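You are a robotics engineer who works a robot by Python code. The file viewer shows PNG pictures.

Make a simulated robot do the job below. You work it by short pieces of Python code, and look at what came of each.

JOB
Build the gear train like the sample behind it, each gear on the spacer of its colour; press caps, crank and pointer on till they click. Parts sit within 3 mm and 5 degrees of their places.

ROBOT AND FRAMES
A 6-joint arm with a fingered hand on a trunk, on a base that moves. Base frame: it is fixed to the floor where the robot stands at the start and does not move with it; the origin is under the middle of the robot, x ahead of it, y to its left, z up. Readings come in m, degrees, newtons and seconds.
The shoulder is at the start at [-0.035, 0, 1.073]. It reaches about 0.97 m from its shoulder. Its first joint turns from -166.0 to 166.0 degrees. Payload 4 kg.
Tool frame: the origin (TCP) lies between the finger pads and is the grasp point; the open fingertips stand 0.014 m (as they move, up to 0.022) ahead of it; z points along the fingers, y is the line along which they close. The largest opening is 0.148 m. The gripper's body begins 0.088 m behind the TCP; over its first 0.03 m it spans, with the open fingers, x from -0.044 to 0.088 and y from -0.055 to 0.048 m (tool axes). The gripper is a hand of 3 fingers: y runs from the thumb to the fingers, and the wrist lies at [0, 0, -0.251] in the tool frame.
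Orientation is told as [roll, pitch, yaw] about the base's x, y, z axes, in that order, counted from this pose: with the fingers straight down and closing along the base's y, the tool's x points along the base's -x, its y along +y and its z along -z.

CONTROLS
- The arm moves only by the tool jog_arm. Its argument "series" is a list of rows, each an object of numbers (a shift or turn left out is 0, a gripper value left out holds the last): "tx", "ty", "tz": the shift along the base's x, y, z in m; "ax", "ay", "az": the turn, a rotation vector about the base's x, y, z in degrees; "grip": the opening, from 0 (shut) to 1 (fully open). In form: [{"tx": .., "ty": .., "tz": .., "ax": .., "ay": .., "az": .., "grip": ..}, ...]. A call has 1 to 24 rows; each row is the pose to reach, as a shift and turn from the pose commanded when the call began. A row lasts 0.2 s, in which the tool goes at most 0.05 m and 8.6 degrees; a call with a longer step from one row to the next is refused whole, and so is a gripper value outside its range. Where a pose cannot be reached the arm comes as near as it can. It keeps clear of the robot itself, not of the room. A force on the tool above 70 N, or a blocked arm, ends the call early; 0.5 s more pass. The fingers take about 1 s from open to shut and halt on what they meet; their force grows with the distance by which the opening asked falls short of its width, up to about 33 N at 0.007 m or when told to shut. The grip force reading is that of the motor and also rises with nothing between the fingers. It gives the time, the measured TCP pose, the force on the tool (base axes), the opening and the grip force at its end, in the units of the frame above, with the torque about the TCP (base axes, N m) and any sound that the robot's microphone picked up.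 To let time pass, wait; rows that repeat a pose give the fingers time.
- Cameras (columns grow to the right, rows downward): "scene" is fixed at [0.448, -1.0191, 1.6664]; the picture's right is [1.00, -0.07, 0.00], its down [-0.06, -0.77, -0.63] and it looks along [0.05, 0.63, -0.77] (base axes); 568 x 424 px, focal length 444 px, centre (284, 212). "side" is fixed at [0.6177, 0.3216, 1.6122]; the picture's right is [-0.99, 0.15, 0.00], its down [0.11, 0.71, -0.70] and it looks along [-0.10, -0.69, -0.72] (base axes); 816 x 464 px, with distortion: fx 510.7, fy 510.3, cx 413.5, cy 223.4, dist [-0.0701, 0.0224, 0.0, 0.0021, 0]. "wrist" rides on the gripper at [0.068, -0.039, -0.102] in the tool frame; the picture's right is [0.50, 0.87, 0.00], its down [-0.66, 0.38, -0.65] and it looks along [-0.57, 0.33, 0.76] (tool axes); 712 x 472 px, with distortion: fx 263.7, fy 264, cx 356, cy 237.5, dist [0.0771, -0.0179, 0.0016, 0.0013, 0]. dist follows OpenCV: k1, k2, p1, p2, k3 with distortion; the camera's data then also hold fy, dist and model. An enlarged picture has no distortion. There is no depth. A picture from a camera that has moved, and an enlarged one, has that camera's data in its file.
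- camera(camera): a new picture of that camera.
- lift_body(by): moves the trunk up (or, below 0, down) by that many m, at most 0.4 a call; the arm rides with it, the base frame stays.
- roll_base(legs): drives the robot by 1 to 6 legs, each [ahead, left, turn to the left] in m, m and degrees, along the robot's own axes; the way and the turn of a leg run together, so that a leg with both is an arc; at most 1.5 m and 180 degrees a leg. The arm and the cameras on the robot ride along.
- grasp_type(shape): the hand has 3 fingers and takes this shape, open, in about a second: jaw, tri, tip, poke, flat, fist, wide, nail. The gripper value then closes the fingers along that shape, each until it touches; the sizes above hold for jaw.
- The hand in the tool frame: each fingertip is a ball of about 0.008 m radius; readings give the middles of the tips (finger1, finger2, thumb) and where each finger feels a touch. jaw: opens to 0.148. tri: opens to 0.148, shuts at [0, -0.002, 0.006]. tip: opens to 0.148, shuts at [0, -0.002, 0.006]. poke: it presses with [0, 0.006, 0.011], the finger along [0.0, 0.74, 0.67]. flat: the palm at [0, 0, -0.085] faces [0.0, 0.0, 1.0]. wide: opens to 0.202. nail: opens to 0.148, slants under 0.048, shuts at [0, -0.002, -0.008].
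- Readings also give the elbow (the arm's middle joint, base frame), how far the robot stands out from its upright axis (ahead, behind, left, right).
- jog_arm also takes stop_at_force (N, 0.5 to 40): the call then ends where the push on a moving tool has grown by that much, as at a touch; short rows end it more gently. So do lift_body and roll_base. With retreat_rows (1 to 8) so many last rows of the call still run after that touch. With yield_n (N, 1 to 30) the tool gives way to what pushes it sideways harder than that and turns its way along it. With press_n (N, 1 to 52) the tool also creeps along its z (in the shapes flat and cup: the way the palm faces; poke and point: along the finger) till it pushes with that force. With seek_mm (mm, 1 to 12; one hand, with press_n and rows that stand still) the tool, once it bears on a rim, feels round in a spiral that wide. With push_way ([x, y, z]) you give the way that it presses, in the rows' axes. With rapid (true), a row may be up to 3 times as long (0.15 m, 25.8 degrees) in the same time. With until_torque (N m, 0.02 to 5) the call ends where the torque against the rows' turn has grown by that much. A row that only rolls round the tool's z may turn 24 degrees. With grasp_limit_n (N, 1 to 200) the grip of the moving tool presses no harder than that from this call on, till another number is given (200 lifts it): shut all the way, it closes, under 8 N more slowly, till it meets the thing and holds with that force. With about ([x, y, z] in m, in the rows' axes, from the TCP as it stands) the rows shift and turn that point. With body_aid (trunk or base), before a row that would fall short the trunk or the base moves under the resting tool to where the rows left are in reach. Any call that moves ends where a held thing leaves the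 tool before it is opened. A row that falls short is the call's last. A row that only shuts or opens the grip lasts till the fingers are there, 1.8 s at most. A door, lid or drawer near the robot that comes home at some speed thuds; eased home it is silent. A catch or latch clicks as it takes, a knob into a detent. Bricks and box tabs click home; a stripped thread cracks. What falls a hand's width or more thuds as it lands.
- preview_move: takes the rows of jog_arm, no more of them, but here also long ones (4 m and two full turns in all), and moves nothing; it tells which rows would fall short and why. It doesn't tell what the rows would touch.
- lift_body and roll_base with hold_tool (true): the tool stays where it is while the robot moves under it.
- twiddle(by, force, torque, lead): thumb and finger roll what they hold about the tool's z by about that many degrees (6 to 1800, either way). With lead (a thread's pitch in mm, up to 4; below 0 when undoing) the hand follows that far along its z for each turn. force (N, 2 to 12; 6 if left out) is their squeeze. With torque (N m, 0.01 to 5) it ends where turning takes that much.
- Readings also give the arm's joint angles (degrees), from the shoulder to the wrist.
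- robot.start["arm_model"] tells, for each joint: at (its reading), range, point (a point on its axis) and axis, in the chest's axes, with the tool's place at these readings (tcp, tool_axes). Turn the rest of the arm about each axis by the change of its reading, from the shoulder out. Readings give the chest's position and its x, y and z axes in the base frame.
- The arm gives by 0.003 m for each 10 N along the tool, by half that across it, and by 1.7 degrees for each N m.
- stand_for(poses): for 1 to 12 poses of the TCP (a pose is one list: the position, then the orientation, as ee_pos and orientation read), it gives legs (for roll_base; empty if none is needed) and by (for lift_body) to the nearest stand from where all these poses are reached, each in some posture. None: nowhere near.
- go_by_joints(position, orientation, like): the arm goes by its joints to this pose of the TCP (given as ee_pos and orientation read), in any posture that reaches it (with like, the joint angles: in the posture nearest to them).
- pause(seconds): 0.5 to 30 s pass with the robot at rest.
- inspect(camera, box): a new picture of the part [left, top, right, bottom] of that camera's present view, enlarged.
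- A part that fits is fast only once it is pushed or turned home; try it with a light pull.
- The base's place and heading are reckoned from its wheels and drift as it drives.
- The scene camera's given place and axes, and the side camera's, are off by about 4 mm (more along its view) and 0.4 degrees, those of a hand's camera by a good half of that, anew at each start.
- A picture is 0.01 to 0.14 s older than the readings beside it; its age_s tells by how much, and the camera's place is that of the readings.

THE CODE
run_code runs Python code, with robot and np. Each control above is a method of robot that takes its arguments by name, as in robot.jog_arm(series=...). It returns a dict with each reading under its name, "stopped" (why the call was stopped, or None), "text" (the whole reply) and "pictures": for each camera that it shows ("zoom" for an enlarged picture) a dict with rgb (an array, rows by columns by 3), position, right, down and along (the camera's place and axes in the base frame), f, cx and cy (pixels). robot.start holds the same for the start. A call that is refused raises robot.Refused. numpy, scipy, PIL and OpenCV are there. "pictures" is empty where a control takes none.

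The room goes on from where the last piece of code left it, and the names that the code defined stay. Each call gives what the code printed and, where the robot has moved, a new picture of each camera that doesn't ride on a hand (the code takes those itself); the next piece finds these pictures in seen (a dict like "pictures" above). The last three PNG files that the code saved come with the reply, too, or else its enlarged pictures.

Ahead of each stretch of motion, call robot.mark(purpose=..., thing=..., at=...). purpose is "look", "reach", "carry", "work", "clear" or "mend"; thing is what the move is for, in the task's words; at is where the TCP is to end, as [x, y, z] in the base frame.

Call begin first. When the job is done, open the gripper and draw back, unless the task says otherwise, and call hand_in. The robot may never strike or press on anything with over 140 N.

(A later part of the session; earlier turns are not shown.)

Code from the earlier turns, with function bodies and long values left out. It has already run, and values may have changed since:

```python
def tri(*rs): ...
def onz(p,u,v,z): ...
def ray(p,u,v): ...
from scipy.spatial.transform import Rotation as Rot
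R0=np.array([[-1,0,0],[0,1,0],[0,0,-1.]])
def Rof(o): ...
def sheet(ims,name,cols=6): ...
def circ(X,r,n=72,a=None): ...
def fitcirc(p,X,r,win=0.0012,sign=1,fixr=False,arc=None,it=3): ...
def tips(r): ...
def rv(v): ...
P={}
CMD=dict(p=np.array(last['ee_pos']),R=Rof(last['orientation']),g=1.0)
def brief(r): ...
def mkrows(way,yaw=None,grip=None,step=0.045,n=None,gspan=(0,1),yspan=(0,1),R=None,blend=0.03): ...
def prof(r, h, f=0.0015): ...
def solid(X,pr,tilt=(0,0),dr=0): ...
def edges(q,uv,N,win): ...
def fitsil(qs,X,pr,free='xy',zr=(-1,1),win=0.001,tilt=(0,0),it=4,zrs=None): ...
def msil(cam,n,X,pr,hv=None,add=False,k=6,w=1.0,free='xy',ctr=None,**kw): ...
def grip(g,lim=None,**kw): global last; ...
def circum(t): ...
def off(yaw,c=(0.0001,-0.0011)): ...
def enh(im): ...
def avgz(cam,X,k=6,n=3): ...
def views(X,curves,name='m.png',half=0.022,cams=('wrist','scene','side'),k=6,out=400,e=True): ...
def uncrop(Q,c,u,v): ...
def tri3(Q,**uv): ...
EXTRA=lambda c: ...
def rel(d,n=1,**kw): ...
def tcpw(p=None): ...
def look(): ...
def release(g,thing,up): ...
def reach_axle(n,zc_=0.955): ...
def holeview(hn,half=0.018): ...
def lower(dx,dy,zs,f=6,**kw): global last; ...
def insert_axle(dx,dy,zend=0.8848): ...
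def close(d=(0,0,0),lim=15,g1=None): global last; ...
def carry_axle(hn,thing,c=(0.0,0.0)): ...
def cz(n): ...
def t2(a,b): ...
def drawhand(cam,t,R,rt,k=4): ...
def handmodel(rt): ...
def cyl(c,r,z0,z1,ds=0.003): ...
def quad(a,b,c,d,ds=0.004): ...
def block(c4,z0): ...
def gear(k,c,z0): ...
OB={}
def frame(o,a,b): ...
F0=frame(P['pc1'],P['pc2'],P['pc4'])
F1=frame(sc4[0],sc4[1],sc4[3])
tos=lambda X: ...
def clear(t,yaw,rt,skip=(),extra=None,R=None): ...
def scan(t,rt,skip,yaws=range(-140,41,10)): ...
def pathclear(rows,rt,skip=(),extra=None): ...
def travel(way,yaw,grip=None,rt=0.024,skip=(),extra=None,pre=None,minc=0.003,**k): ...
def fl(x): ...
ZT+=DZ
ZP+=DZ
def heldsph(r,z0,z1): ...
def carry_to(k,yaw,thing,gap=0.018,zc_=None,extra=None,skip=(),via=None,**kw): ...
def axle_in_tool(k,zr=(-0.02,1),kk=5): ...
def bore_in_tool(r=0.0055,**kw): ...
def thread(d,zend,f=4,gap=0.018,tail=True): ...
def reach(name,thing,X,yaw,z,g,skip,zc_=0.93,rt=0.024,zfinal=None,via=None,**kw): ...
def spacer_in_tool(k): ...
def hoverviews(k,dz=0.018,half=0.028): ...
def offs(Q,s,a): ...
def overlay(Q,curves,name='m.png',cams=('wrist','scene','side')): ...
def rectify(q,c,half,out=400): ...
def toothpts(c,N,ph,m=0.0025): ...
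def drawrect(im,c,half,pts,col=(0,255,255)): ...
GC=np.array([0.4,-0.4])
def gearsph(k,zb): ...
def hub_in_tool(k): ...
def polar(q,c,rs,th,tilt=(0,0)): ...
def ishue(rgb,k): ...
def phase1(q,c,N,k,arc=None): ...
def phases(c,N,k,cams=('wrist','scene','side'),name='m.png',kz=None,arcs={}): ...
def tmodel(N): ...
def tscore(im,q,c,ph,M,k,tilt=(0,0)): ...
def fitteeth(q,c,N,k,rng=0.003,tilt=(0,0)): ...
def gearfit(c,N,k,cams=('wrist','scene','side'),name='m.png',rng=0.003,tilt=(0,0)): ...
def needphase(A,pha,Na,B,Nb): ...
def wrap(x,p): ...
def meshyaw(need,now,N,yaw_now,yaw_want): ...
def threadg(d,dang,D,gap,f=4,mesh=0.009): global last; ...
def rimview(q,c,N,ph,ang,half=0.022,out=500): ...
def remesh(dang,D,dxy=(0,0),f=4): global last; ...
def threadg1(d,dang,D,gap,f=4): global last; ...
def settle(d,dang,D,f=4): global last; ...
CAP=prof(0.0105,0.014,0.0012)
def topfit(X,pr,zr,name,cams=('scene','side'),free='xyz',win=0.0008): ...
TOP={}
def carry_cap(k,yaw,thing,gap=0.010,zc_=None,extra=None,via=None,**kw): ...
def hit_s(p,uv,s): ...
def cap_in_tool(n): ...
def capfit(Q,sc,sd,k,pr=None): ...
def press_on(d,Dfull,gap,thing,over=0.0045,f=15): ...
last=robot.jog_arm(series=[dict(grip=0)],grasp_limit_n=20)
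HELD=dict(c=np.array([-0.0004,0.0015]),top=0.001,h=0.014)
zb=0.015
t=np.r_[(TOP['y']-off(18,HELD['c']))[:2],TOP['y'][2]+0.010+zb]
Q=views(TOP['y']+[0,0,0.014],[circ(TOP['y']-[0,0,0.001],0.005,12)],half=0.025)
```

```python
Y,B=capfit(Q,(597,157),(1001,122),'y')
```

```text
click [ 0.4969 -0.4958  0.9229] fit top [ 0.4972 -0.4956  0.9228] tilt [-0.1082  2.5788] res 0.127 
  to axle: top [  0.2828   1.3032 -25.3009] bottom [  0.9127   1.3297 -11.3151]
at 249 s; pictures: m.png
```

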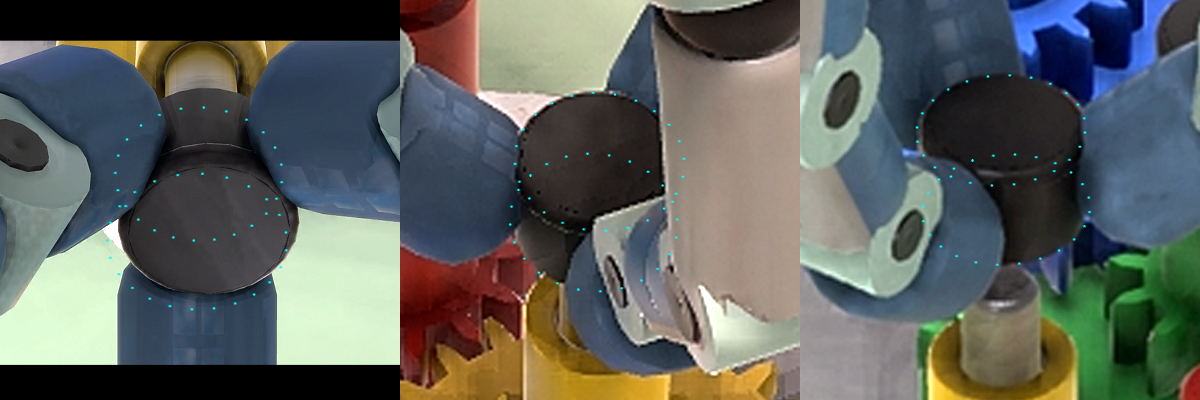

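```python
pw0=CMD['p'].copy();Df=Y[2]-(ZP+0.0808)
press_on([0.0005,0.0013],Df,B[2]-TOP['y'][2],"cap on the yellow gear's axle")
Q=views(TOP['y']+[0,0,-0.004],[circ(np.r_[TOP['y'][:2],ZP+0.0798],0.0105,24)],half=0.025)
```

```text
{'clock': 251.4, 'ee_pos': [0.498, -0.4965, 0.8991], 'orientation': [0.0, -0.1, 17.8], 'contact_force': [-0.7, 0.1, 10.6], 'torque': [-0.02, 0.03, -0.01], 'width': 0.0152, 'gripper_force': 20.6, 'stopped': None}
    fingertips: [[0.0121, 0.0081, 0.0054], [-0.014, 0.0085, 0.0053], [0.0003, -0.0128, 0.0055]] | touch: [[0.0092, 0.0056, 0.0043], [-0.0097, 0.0057, 0.0055], [-0.0001, -0.0083, 0.0051]] | joint angles: [35.0, 7.2, 0.0, 133.0, 10.5, 32.2, -151.6] | joints allow a turn about the tool's z of: [320.0, -20.0] | heard: snap
    heard: snap
    tcp(cam) [ 0.4971 -0.4962  0.8996] err mm [-0.9426 -1.6218  3.3365]
at 251 s; pictures: scene, side, m.png
```

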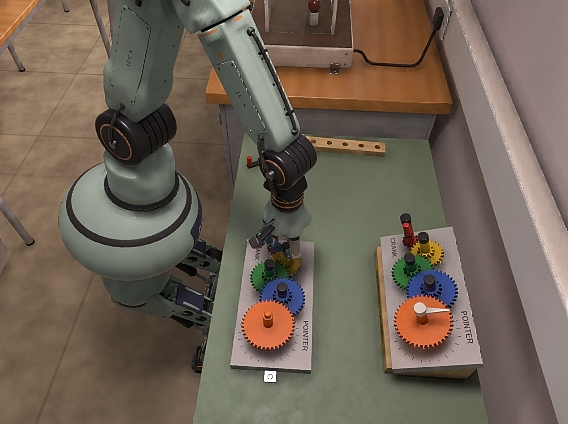

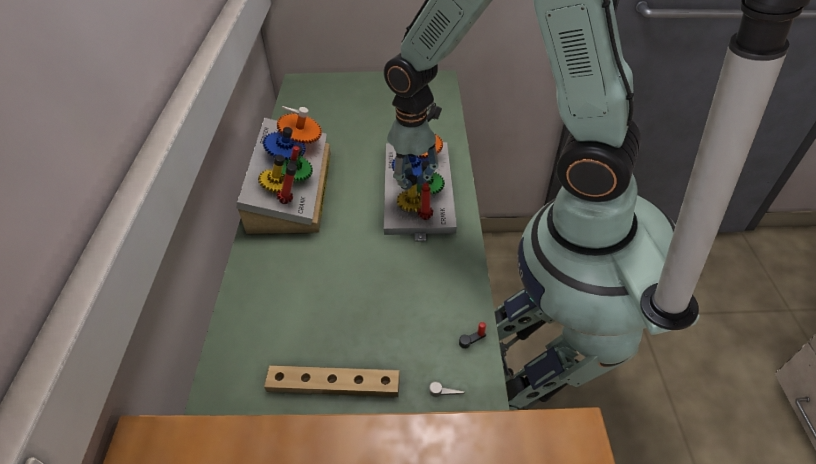

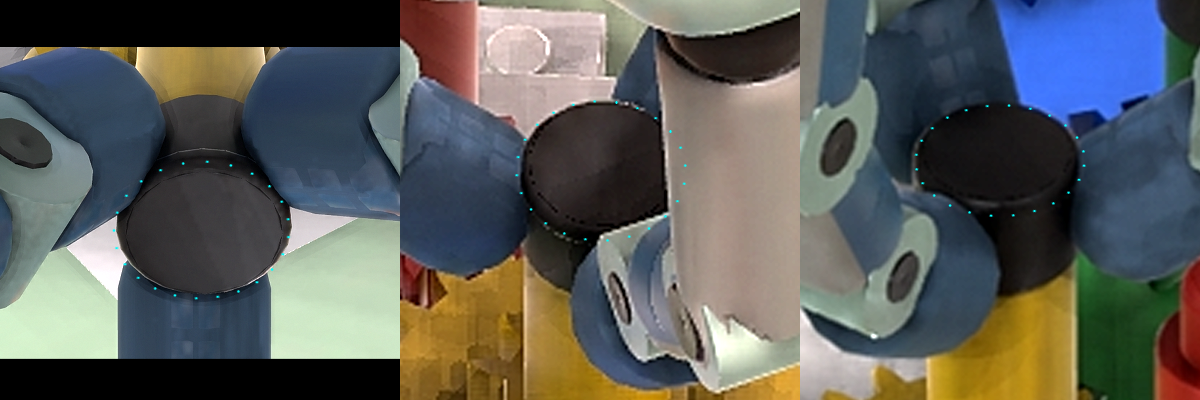

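```python
OB['cap_y']=cyl(TOP['y'],0.0105,ZP+0.066,ZP+0.081)
def ang(v): return np.degrees(np.arctan2(v[1],v[0]))
v1=(P['s_crankh']-P['s_crank'])@F1@F0.T;v2=(P['s_ptrtip']-P['s_ptr'])@F1@F0.T
print('sample crank',v1,ang(v1),'pointer',v2,ang(v2))
print('table crank',P['crankh']-P['crank'],ang(P['crankh']-P['crank']),'pointer',P['ptrtip']-P['ptr'],ang(P['ptrtip']-P['ptr']))
Qc=views(P['crank']+[-0.015,-0.005,0],[circ(P['crank'],0.0105,24)],half=0.035,cams=('scene','side'),name='m.png',out=500)
Qp=views(P['ptr']+[-0.018,0.004,-0.005],[circ(P['ptr'],0.0105,24)],half=0.038,cams=('scene','side'),name='m2.png',out=500)
```

```text
sample crank [-0.0051 -0.0341  0.0203] -98.56246211468715 pointer [ 0.0458 -0.0107 -0.0085] -13.169770662434695
table crank [-0.0332 -0.012   0.021 ] -160.09273591829032 pointer [-0.0464  0.0116 -0.0119] 165.90684636549346
at 251 s; pictures: m.png, m2.png
```

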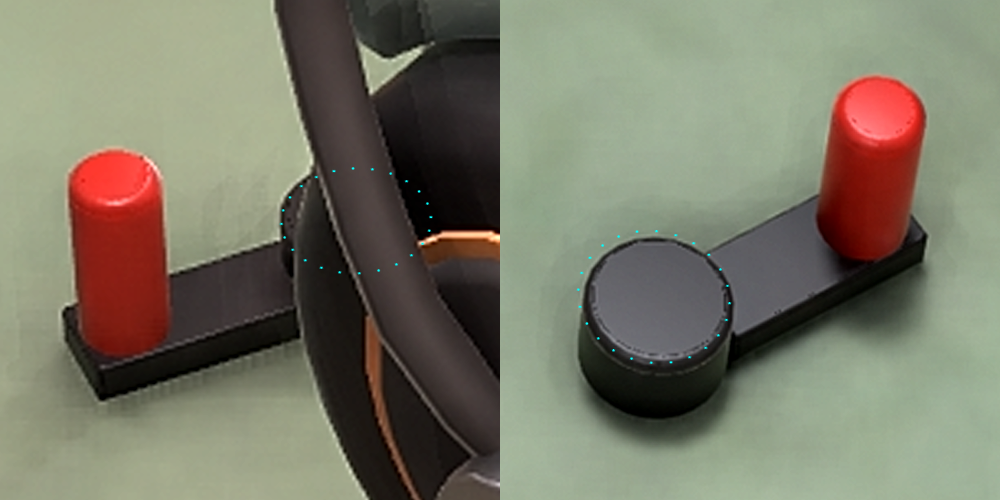

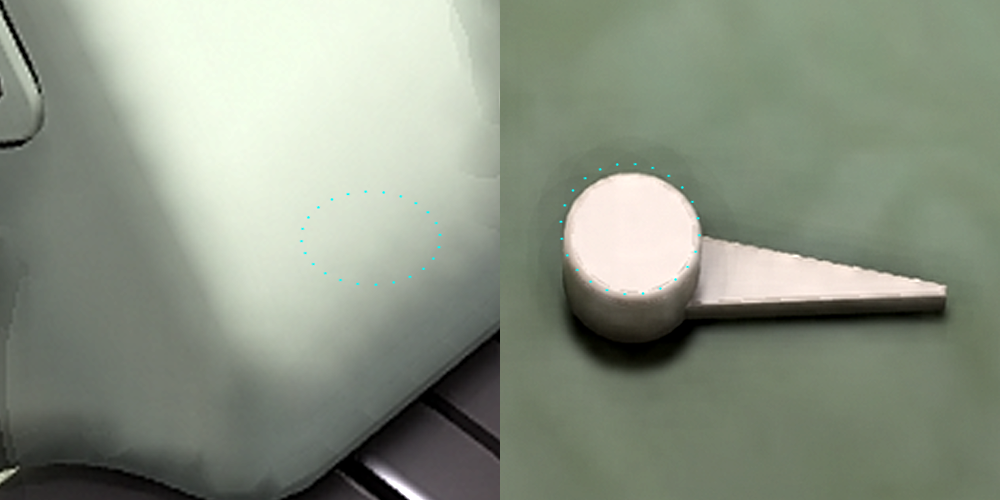

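```python
IMS=[];P['crank']=P['crank']+[0.0,0.0005,0]
u=(P['crankh']-P['crank'])[:2];u/=np.linalg.norm(u)
OB['crank_arm']=np.concatenate([cyl(P['crank'][:2]+u*s,0.0065,ZT,ZT+0.005) for s in np.arange(0.012,0.037,0.004)])
CMD['p']=CMD['p']+[0,0,0.0]
release(0.22,"cap",0.045)
print(last['ee_pos'])
CMD['p'][2]=np.mean([last['ee_pos'][2],CMD['p'][2]+0.003])
t=np.r_[(P['crank']-off(-130,GC*1e-3))[:2],ZT+0.020]
def rows_turn(way,yaw,k0,k1,n,blend=0.03,grip=None):
    rows,pe,Rg=mkrows(way,None,grip,n=n,blend=blend)
    y0=Rot.from_matrix(CMD['R']@R0.T).as_euler('xyz',degrees=True)[2];dy=yaw-CMD.get('yaw',y0)
    for i,r in enumerate(rows): r['ax']=r['ay']=0.0;r['az']=float(dy*np.clip((i+1-k0)/(k1-k0),0,1))
    A=np.array([[0]*4]+[[r[k] for k in('tx','ty','tz','az')] for r in rows]);d=np.diff(A,axis=0)
    print('max step',np.linalg.norm(d[:,:3],axis=1).max(),np.abs(d[:,3]).max())
    return rows,pe,Rof([0,0,yaw])
def run_rows(rows,pe,Rg,**kw):
    global last
    tx=robot.preview_move(series=rows)['text'];assert tx.startswith('every row'),tx
    last=robot.jog_arm(series=rows,**kw);brief(last);CMD['p']=pe;CMD['R']=Rg
rows,pe,Rg=rows_turn([np.r_[CMD['p'][:2],0.95],[0.505,-0.31,0.945],np.r_[t[:2],0.885],t],-130,3,21,24)
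print(pathclear(rows,0.026,['cap_y','ax_y','g_y','crank']));print(robot.preview_move(series=rows)['text'])
```

```text
{'clock': 253.4, 'ee_pos': [0.4974, -0.4964, 0.9], 'orientation': [0.2, 0.0, 17.7], 'contact_force': [0.2, -0.2, -0.3], 'torque': [0.0, 0.03, 0.01], 'width': 0.0325, 'gripper_force': 0.0, 'stopped': None}
    mean force: [-0.37, -0.02, 0.96] | fingertips: [[0.0205, 0.012, 0.0056], [-0.0208, 0.0119, 0.0062], [0.0001, -0.0251, 0.0056]] | joint angles: [35.0, 7.1, 0.0, 133.0, 10.4, 32.4, -151.5] | joints allow a turn about the tool's z of: [320.0, -20.0]
[0.4974, -0.4964, 0.9]
max step 0.021161786360826076 8.222222222222229
(np.float64(0.008550302007974494), 'crank_arm', 23)
every row is in reach
fingertips at the last pose, as now bent (base frame): [[0.479, -0.138, 0.81], [0.452, -0.17, 0.81], [0.438, -0.13, 0.81]]
at 253 s; pictures: scene, side
```

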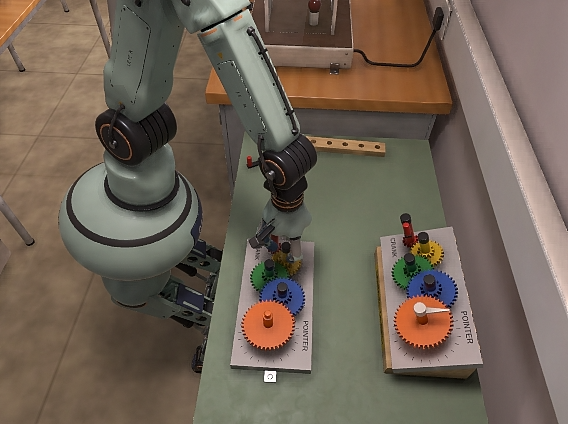

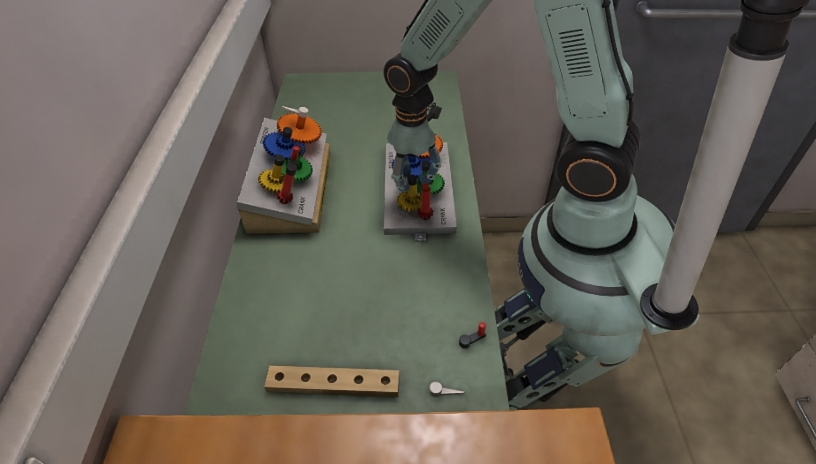

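```python
print(robot.preview_move(series=[dict(tz=0.0)])['text']);print(tips(last),CMD['p']);look()
```

```text
every row is in reach
fingertips at the last pose, as now bent (base frame): [[0.473, -0.491, 0.89], [0.513, -0.478, 0.89], [0.504, -0.52, 0.89]]
[[ 0.4742 -0.4912  0.8944]
 [ 0.5136 -0.4787  0.8938]
 [ 0.5049 -0.5203  0.8943]] [ 0.4981 -0.4945  0.8996]
    tcp(cam) [ 0.4971 -0.4967  0.9004] err mm [-0.9992 -2.1309  0.7755]
at 253 s; pictures: scene, side
```

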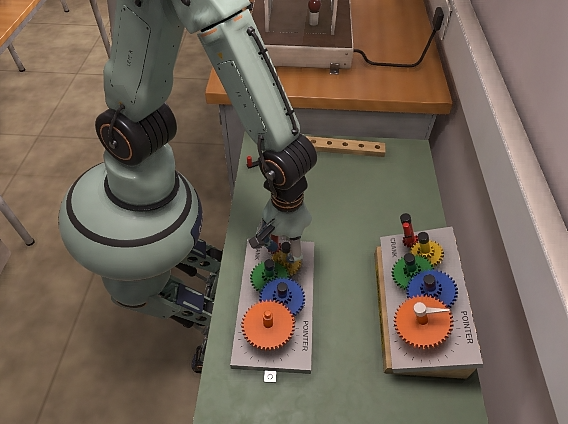

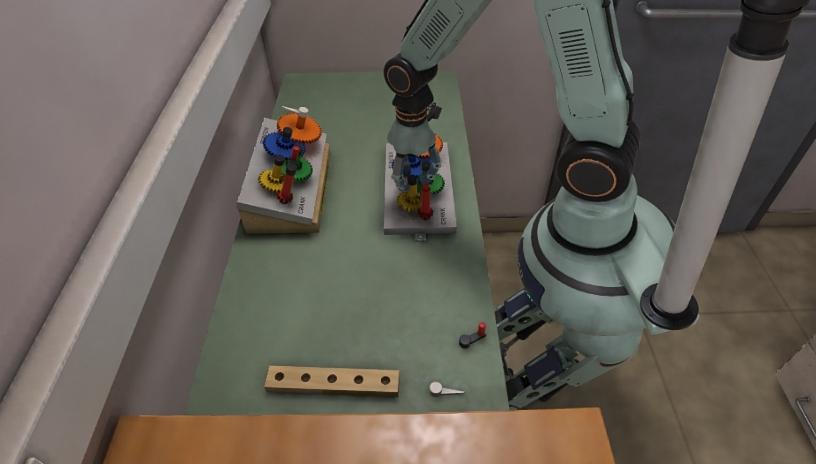

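```python
CMD['p'][2]=0.8962
robot.mark(purpose="reach",thing="crank",at=fl(np.r_[t[:2],ZT+0.0145]))
rows,pe,Rg=rows_turn([np.r_[CMD['p'][:2],0.95],[0.505,-0.31,0.945],np.r_[t[:2],0.885],t],-130,3,21,24)
b=pathclear(rows,0.026,['cap_y','ax_y','g_y','crank']);print(b);assert b[0]>0.005
run_rows(rows,pe,Rg);look()
IMS=[];y=msil('wrist','crank',P['crank'],CAP,k=5,win=0.003,it=6,zr=(-0.007,1));t,R=tcpw();a=R.T@(y-t)*1e3;print('in tool',a);sheet(IMS,'m2.png')
Q=views(P['crank']+[0,0,0.0],[circ(P['crank'],0.0105,24)],half=0.045,k=3)
```

```text
max step 0.02130228116791685 8.222222222222229
(np.float64(0.008550302007974494), 'crank_arm', 23)
{'clock': 258.4, 'ee_pos': [0.456, -0.1464, 0.8197], 'orientation': [0.0, 0.0, -130.5], 'contact_force': [0.1, -0.4, 0.4], 'torque': [0.0, -0.02, 0.0], 'width': 0.032, 'gripper_force': 0.1, 'stopped': None}
    fingertips: [[0.0205, 0.012, 0.0056], [-0.0208, 0.0119, 0.0062], [0.0001, -0.0251, 0.0056]] | joint angles: [-32.9, 15.5, 0.0, 144.1, -23.4, 13.2, 95.4] | joints allow a turn about the tool's z of: [80.0, -270.0]
    tcp(cam) [ 0.4568 -0.1467  0.8182] err mm [-1.0422 -2.1657 -2.1192]
wrist crank [ 0.4579 -0.1444  0.814 ] d mm [ 0.1208 -0.4005  0.    ] tilt [0. 0.] dr 0.0 res 0.041
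in tool [ 2.4919 -0.6674  4.1928]
at 258 s; pictures: scene, side, m2.png, m.png
```

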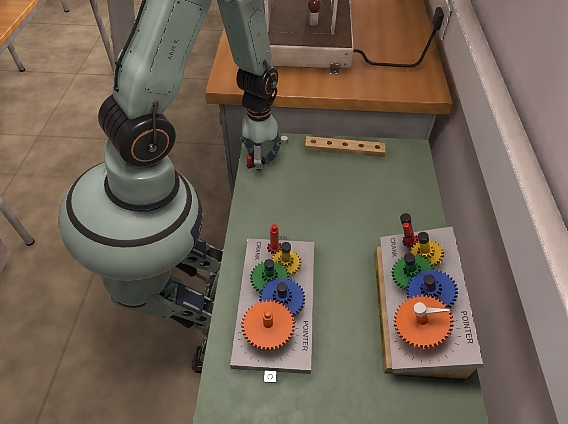

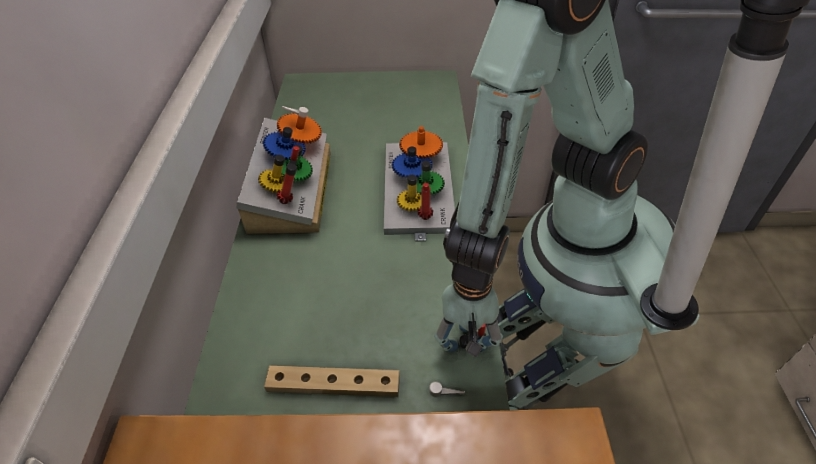

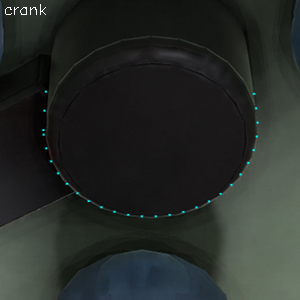

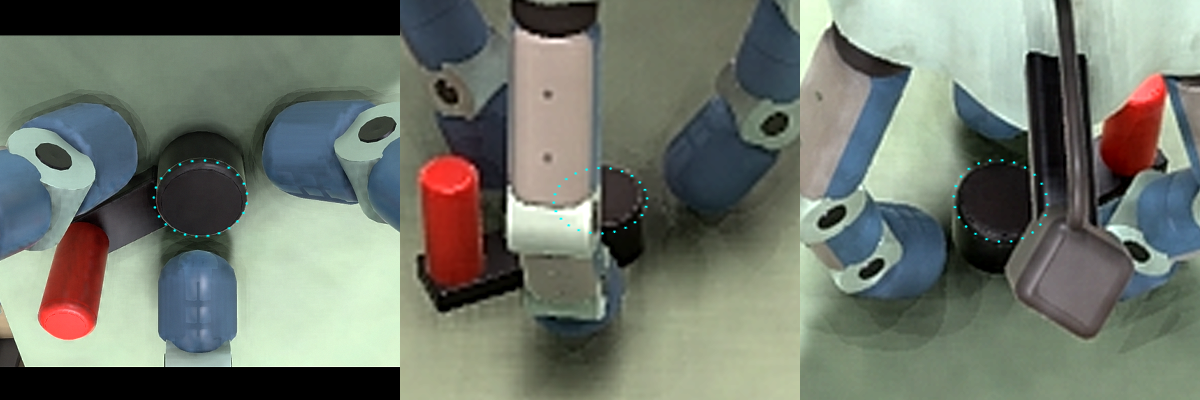

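```python
d=R@np.r_[(a[:2]-GC)*1e-3,0]*0.75;print(d)
pc=CMD['p'].copy()
lower(d[0],d[1],[0.0015,0.003,0.0042],f=2)
if last['stopped']: CMD['p']=pc+[d[0],d[1],-0.004]
close(lim=20)
if last['gripper_force']<12: last=robot.jog_arm(series=[dict(grip=0)]);brief(last)
c_,r_=circum(last['touch']);print(c_,r_);look()
Q=views(P['crank']+[0,0,0.0],[circ(P['crank'],0.0105,24)],half=0.045,k=3)
```

```text
[0.0009 0.0013 0.    ]
{'clock': 259.4, 'ee_pos': [0.4571, -0.1444, 0.8149], 'orientation': [0.0, 0.1, -130.4], 'contact_force': [0.4, 0.1, -0.7], 'torque': [-0.02, 0.0, 0.01], 'width': 0.032, 'gripper_force': 0.1, 'stopped': None}
    fingertips: [[0.0205, 0.012, 0.0056], [-0.0208, 0.0119, 0.0062], [0.0001, -0.0251, 0.0056]] | joint angles: [-32.8, 16.4, 0.0, 143.9, -24.8, 12.5, 96.7] | joints allow a turn about the tool's z of: [80.0, -270.0]
{'clock': 260.5, 'ee_pos': [0.4571, -0.1444, 0.815], 'orientation': [0.0, 0.1, -130.5], 'contact_force': [0.3, 0.8, -0.6], 'torque': [-0.04, 0.0, 0.01], 'width': 0.0144, 'gripper_force': 20.5, 'stopped': None}
    mean force: [0.38, 0.13, 0.43] | fingertips: [[0.0131, 0.0065, 0.0059], [-0.014, 0.0082, 0.0056], [-0.0004, -0.0137, 0.005]] | touch: [[0.0094, 0.0059, 0.0059], [-0.0093, 0.0057, 0.0062], [0.0003, -0.009, 0.0059]] | joint angles: [-32.9, 16.4, 0.0, 144.0, -24.9, 12.5, 96.8] | joints allow a turn about the tool's z of: [80.0, -270.0]
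[0.0001 0.0014] 0.01035447168780188
    tcp(cam) [ 0.4585 -0.1454  0.8152] err mm [-0.2206 -2.1939 -0.8687]
at 261 s; pictures: scene, side, m.png
```

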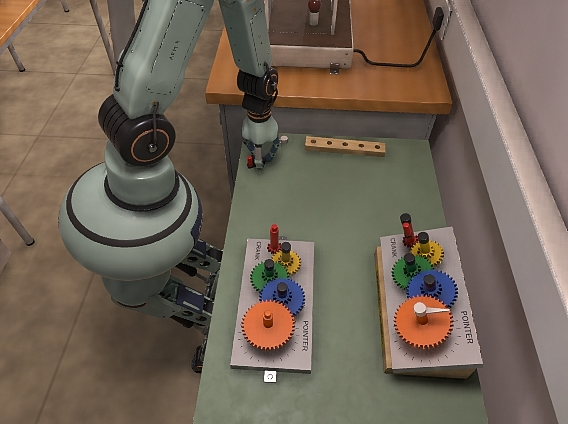

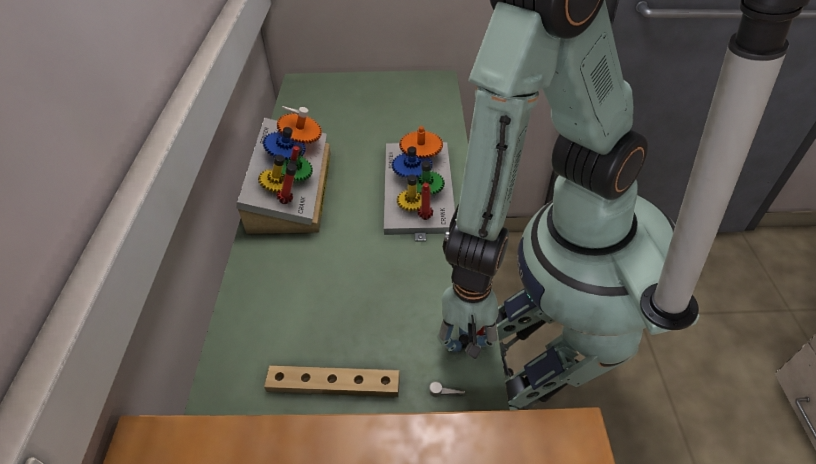

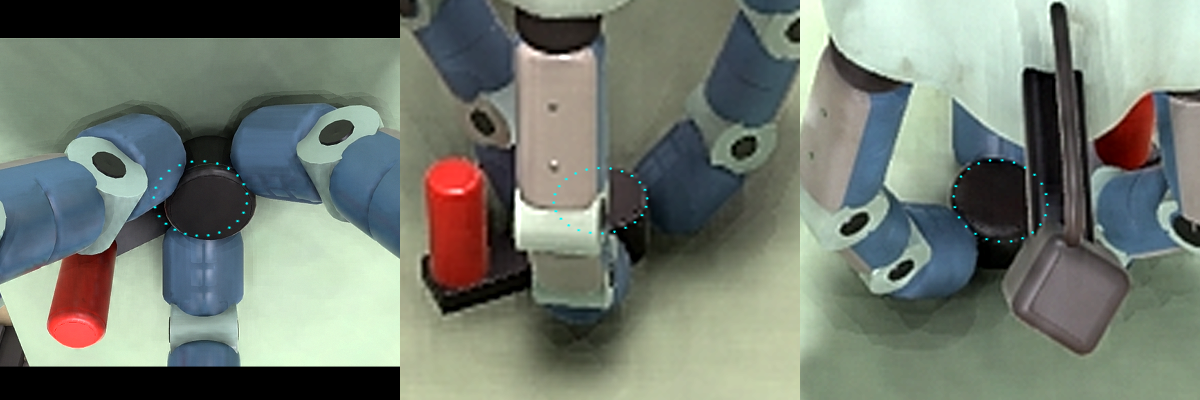

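```python
del OB['crank'],OB['crankh'],OB['crank_arm']
HELD=dict(c=np.array([0.0001,0.0010]),top=0.0005,h=0.014)
def armsph(yaw,direction,L,zb,handle=False):
    u=Rof([0,0,yaw]).T@np.array([np.cos(np.radians(direction)),np.sin(np.radians(direction)),0])
    S=[[*(u*s+[0,0,zb-0.004]),0.006] for s in np.arange(0.012,L,0.005)]
    if handle: S+=[[*(u*0.035+[0,0,zb-z]),0.0065] for z in(0.012,0.02,0.029)]
    return np.r_[heldsph(0.0105,zb-0.014,zb),S]
carry_cap('r',-68.5,"crank onto the red gear",zc_=0.952,via=[[0.505,-0.31,0.955]],extra=armsph(-130,200,0.042,0.0145,True),yspan=(0.15,0.9))
Q=views(TOP['r']+[0,0,0.014],[circ(TOP['r']-[0,0,0.001],0.0065,12)],half=0.025)
Q2=views(TOP['r']+[0,-0.015,0.025],[],half=0.05,k=3,name='m2.png')
```

```text
path clearance 10.5 ('g_r', 15) rows 14
{'clock': 264.2, 'ee_pos': [0.4737, -0.454, 0.9382], 'orientation': [0.0, 0.0, -68.9], 'contact_force': [-0.1, 0.2, -0.1], 'torque': [0.0, 0.03, -0.02], 'width': 0.0162, 'gripper_force': 13.8, 'stopped': None}
    fingertips: [[0.0147, 0.0068, 0.0061], [-0.013, 0.0098, 0.006], [-0.0001, -0.0132, 0.0055]] | touch: [[0.0094, 0.0064, 0.006], [-0.0088, 0.0068, 0.0046], [-0.0013, -0.008, 0.0051]] | joint angles: [31.7, -3.8, 0.0, 138.6, 8.6, 37.2, -59.6] | joints allow a turn about the tool's z of: [230.0, -110.0]
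    cmd [ 0.4745 -0.4524  0.9386] err mm [-0.7892 -1.5636 -0.4207]
    tcp(cam) [ 0.473  -0.4546  0.9377] err mm [-1.4587 -2.208  -0.9315]
at 264 s; pictures: scene, side, m.png, m2.png
```

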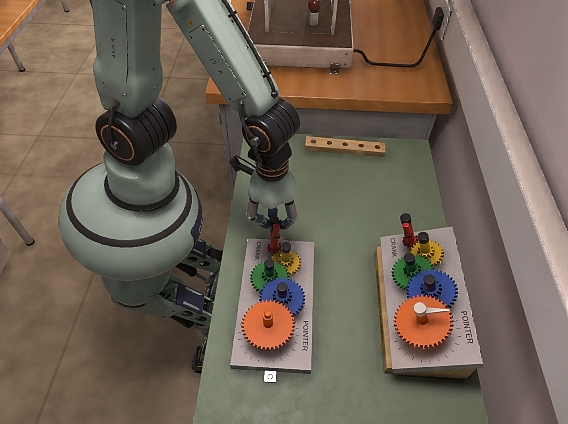

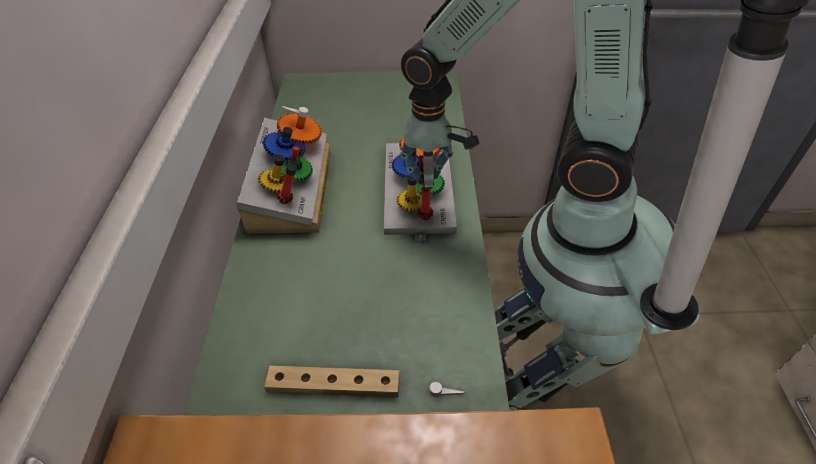

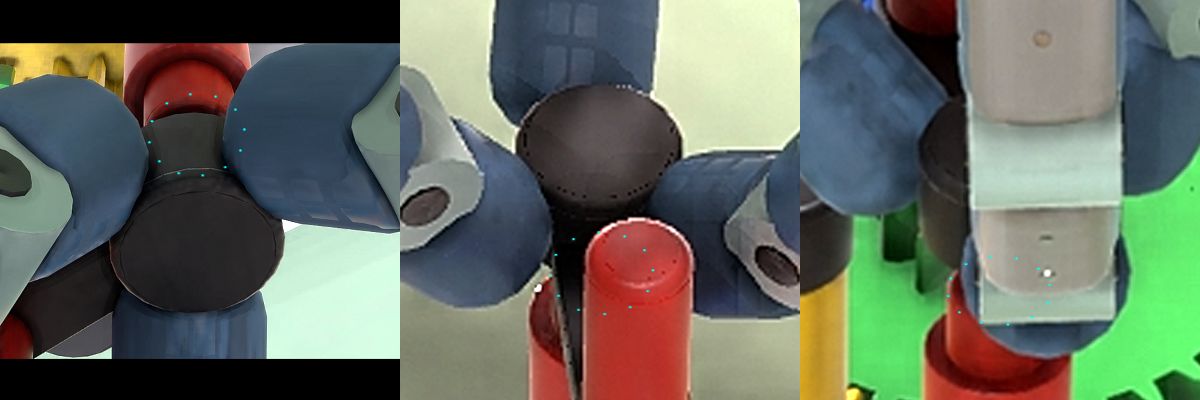

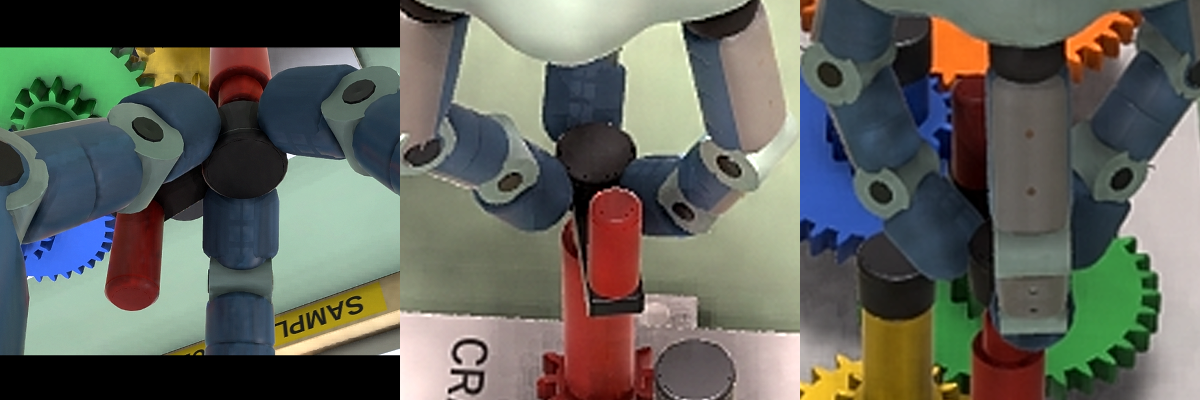

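```python
qw=Q['wrist'][1]
# stub base (z = top-10 mm) near arc and shoulder in the wrist view
Xs=TOP['r']-[0,0,0.011]
Yw,rr,e=fitcirc(qw,onz(qw,*uncrop(Q,'wrist',189,100),Xs[2]),0.0065,sign=0,fixr=True,arc=(141.5-65,141.5+65),win=0.001);print(Yw,(Yw-Xs)*1e3,e)
qw2=dict(qw);qw2['position']=qw['position']-(Yw-Xs);Q['wrist']=(Q['wrist'][0],qw2)
s1,e1=tri3(Q,scene=(599,143),wrist=(197,244));print(s1,e1)
Y,par,e2,C=fitsil([Q['scene'][1],Q['wrist'][1]],s1,CAP,free='xyz',win=0.0005,zr=(-0.003,1));print(Y,e2,(TOP['r']-Y)*1e3)
hd,e=tri(ray(Q['scene'][1],*uncrop(Q,'scene',640,252)),ray(dict(Q2['wrist'][1],position=qw2['position']),*uncrop(Q2,'wrist',133,288)));print(hd-Y,e,ang(hd-Y))
overlay(Q,[solid(Y,[(0.0105,-0.001),(0.0105,-0.014)])[0][::4],circ(Xs,0.0065,24)])
```

```text
[ 0.4753 -0.4529  0.9031] [-0.0566 -0.9161  0.    ] 0.01635827043811348
[ 0.475 -0.451  0.938] [np.float64(0.0005134471876063164), np.float64(0.000513447187606329)]
[ 0.4751 -0.4515  0.9385] 0.08140359709327877 [  0.2641  -0.5238 -24.3338]
[ 0.0015 -0.0333  0.0198] [np.float64(0.0022423495658371257), np.float64(0.002242349565837123)] -87.47798090090372
at 264 s; pictures: m.png
```

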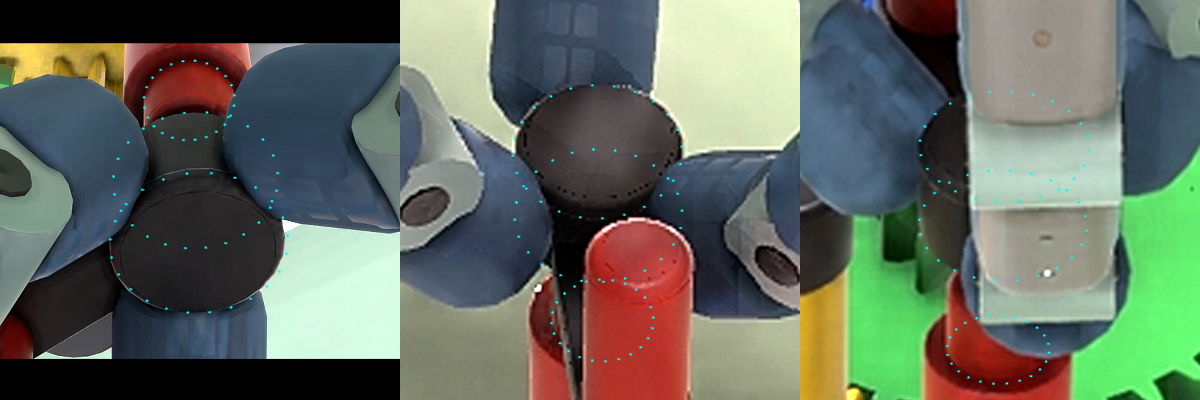

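```python
def press_turn(d,dang,Dfull,gap,thing,over=0.0045,f=15):
    global last
    robot.mark(purpose="work",thing=thing,at=fl(CMD['p']+[d[0],d[1],-Dfull]))
    zs=[0.002,0.005,gap-0.002,gap+0.001,gap+0.004,Dfull-0.003,Dfull-0.001,Dfull+0.001,Dfull+0.003,Dfull+over]
    rows=[dict(tx=float(d[0]),ty=float(d[1]),tz=-float(z),az=float(dang)*min(1,(i+1)/2)) for i,z in enumerate(zs)]
    last=robot.jog_arm(series=rows,stop_at_force=f);brief(last);print('    heard:',last.get('heard'))
    CMD['R']=rv([0,0,np.radians(dang)])@CMD['R'];CMD['p']=CMD['p']+[d[0],d[1],-zs[-1]]
    if last['stopped']: CMD['p'][2]=last['ee_pos'][2]
    return look()
press_turn([0.0004,-0.0003],-11,0.0202,0.0104,"crank on the red gear")
Q=views(TOP['r']+[0,0,-0.002],[circ(np.r_[TOP['r'][:2],ZP+0.097],0.0105,24)],half=0.03,k=5)
```

```text
{'clock': 266.6, 'ee_pos': [0.4732, -0.4532, 0.9164], 'orientation': [0.2, -0.1, -79.6], 'contact_force': [0.5, 0.2, 9.6], 'torque': [-0.04, -0.07, 0.02], 'width': 0.0166, 'gripper_force': 20.0, 'stopped': None}
    fingertips: [[0.0142, 0.0063, 0.0047], [-0.013, 0.0098, 0.006], [-0.0001, -0.0132, 0.0055]] | touch: [[0.0098, 0.0058, 0.0053], [-0.0089, 0.008, 0.0056], [-0.0012, -0.0083, 0.0049]] | joint angles: [31.2, -0.6, 0.0, 139.7, 9.5, 32.8, -49.5] | joints allow a turn about the tool's z of: [220.0, -120.0] | heard: snap
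    heard: snap
    tcp(cam) [ 0.4745 -0.4531  0.9169] err mm [-0.4289 -0.3287  3.0257]
at 267 s; pictures: scene, side, m.png
```

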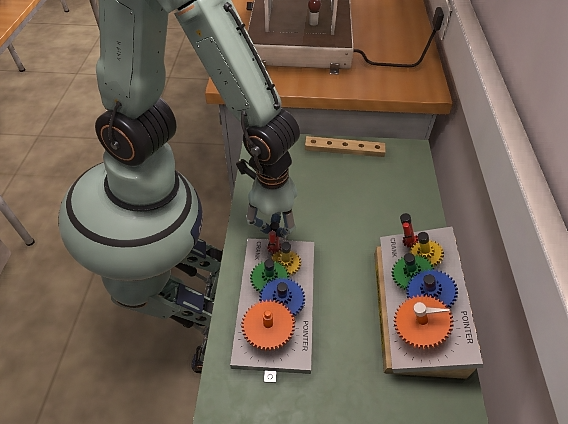

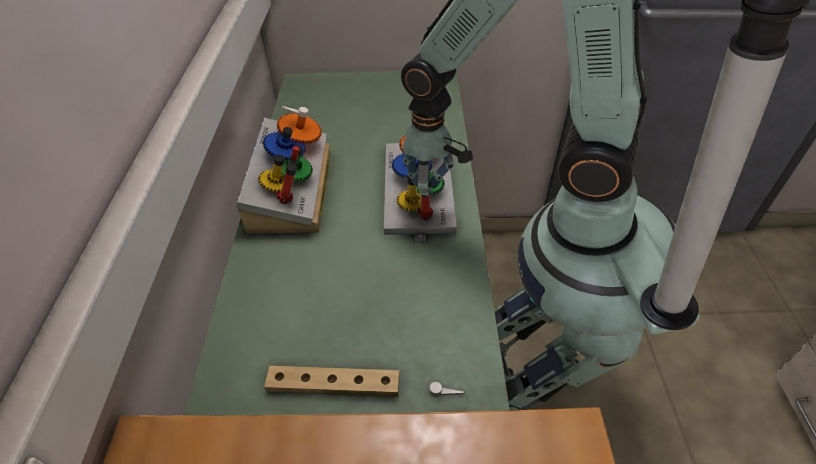

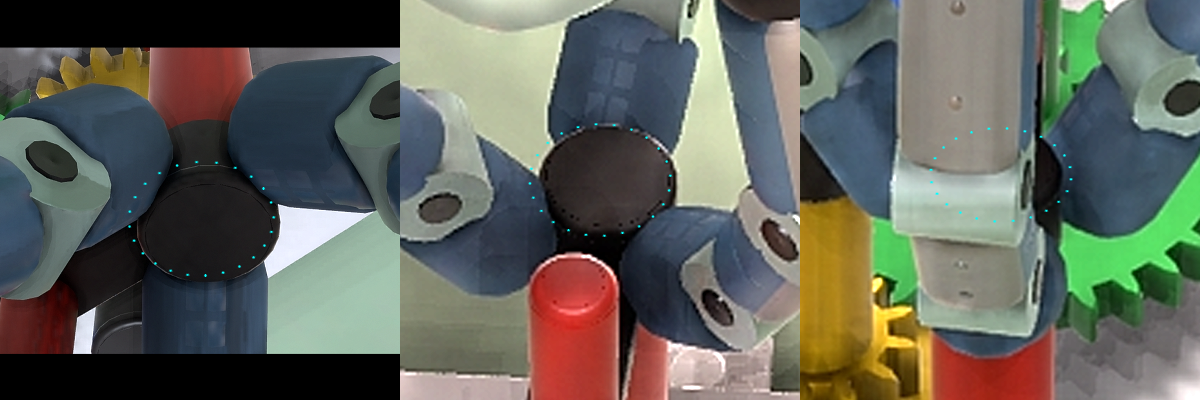

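```python
u=np.array([np.cos(np.radians(-98.5)),np.sin(np.radians(-98.5))])
OB['crank_on']=np.concatenate([cyl(TOP['r'][:2]+u*s,0.0065,ZP+0.084,ZP+0.089) for s in np.arange(0.012,0.037,0.004)]+[cyl(TOP['r'][:2]+u*0.035,0.0065,ZP+0.084,ZP+0.119),cyl(TOP['r'],0.0105,ZP+0.084,ZP+0.098)])
P['ptr']=P['ptr']+[-0.0002,0.0007,0]
print(scan(np.r_[P['ptr'][:2],ZT+0.0145],0.025,['ptr'],yaws=range(-64,-20,5)))
release(0.22,"crank",0.05)
CMD['p']=CMD['p']+[0,0,0]
reach('ptr',"pointer",P['ptr']+[0,0,0],-44,ZT+0.0205,0.22,['ax_r','g_r','ptr'],zc_=0.96,zfinal=ZT+0.0145,rt=0.025,via=[[0.52,-0.30,0.96]],minc=0.002)
IMS=[];y=msil('wrist','ptr',P['ptr'],CAP,k=5,win=0.003,it=6,zr=(-0.007,1),free='xyr');t,R=tcpw();a=R.T@(y-t)*1e3;print('in tool',a);sheet(IMS,'m2.png')
Q=views(P['ptr']+[0,0,0.0],[circ(P['ptr'],0.0105,24)],half=0.05,k=3)
```

```text
-64:13 -59:12 -54:11 -49:11 -44:11 -39:11 -34:11 -29:11 -24:12
{'clock': 268.6, 'ee_pos': [0.4733, -0.4546, 0.917], 'orientation': [0.0, 0.0, -79.5], 'contact_force': [-0.3, 0.1, -0.1], 'torque': [0.0, -0.01, 0.0], 'width': 0.0337, 'gripper_force': 0.1, 'stopped': None}
    mean force: [0.01, 0.25, 0.71] | fingertips: [[0.0211, 0.0127, 0.0057], [-0.0213, 0.0122, 0.0059], [-0.0001, -0.0244, 0.0061]] | joint angles: [31.2, -0.7, 0.0, 139.6, 9.3, 33.1, -49.3] | joints allow a turn about the tool's z of: [220.0, -120.0]
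    path clearance 2.7 ('crank_on', 0) rows 17
{'clock': 272.5, 'ee_pos': [0.5252, -0.0641, 0.8203], 'orientation': [-0.1, 0.0, -44.3], 'contact_force': [0.7, 0.3, 0.2], 'torque': [0.0, 0.01, -0.05], 'width': 0.0335, 'gripper_force': 0.1, 'stopped': None}
    fingertips: [[0.0211, 0.0127, 0.0057], [-0.0213, 0.0122, 0.0059], [-0.0001, -0.0244, 0.0061]] | joint angles: [-37.6, 23.5, 0.0, 125.5, -14.7, 24.0, 4.6] | joints allow a turn about the tool's z of: [170.0, -170.0]
    cmd [ 0.5265 -0.0621  0.8208] err mm [-1.3016 -2.0115 -0.5   ]
    tcp(cam) [ 0.525  -0.064   0.8187] err mm [-1.5038 -1.8695 -2.0961]
wrist ptr [ 0.5248 -0.0621  0.8147] d mm [-1.1029 -0.0471  0.    ] tilt [0. 0.] dr -0.14 res 0.014
in tool [1.3868 1.1831 3.9839]
at 272 s; pictures: scene, side, m2.png, m.png
```

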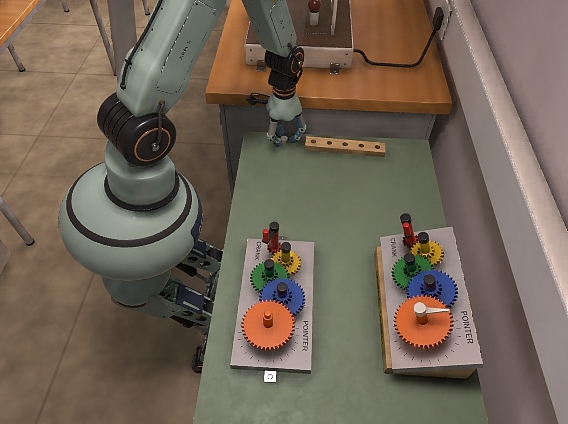

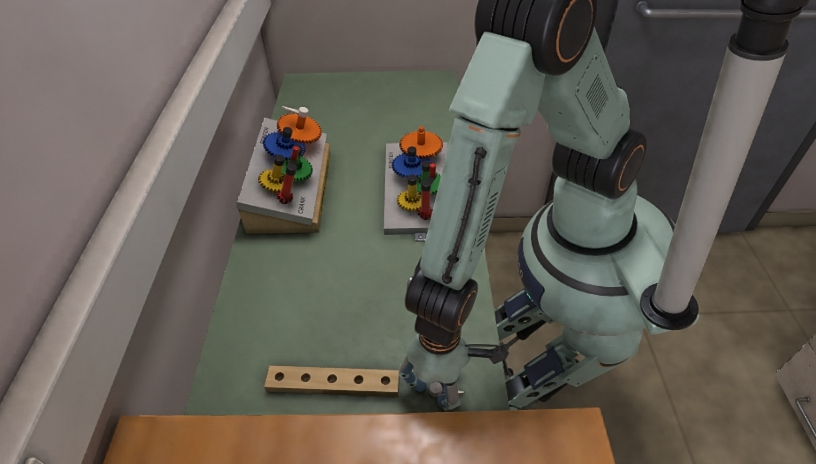

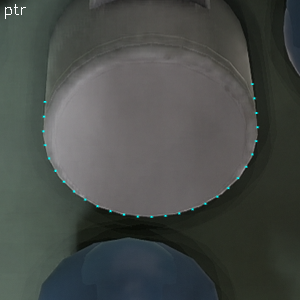

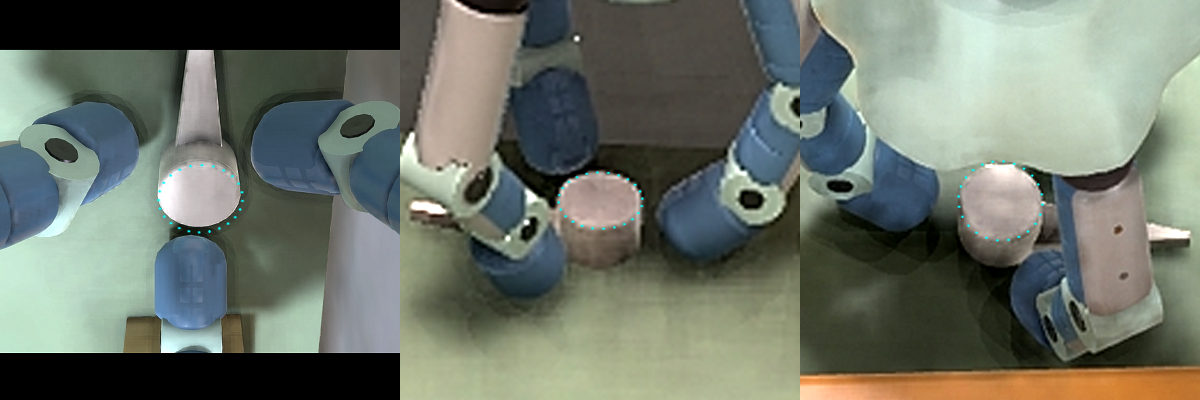

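```python
IMS=[]
ck=topfit(np.r_[TOP['r'][:2],ZP+0.098],CAP,(-0.008,1),'crank',free='xyz');print((ck[2]-ZP)*1e3)
for k in 'ygb':
    c=topfit(np.r_[TOP[k][:2],ZP+0.0808],CAP,(-0.008,1),'cap_'+k,free='xyz');print((c[2]-ZP)*1e3)
sheet(IMS,'m2.png',4)
Q3=views(TOP['r']+[0,-0.025,-0.02],[],half=0.07,k=5,cams=('scene','side'),out=600,e=False)
```

```text
crank [ 0.4754 -0.4521  0.9186] d mm [ 0.0466 -0.1323  0.3341] tilt [0. 0.] res 0.058
98.33407205619804
cap_y [ 0.4974 -0.4943  0.9012] d mm [-0.0468  0.0073  0.0537] tilt [0. 0.] res 0.038
80.85365933287048
cap_g [ 0.46   -0.535   0.9012] d mm [-0.1488 -0.8437  0.0847] tilt [0. 0.] res 0.044
80.8846529623094
cap_b [ 0.4828 -0.5908  0.9013] d mm [-0.1885 -0.1772  0.165 ] tilt [0. 0.] res 0.031
80.96498532285923
at 272 s; pictures: m2.png, m.png
```

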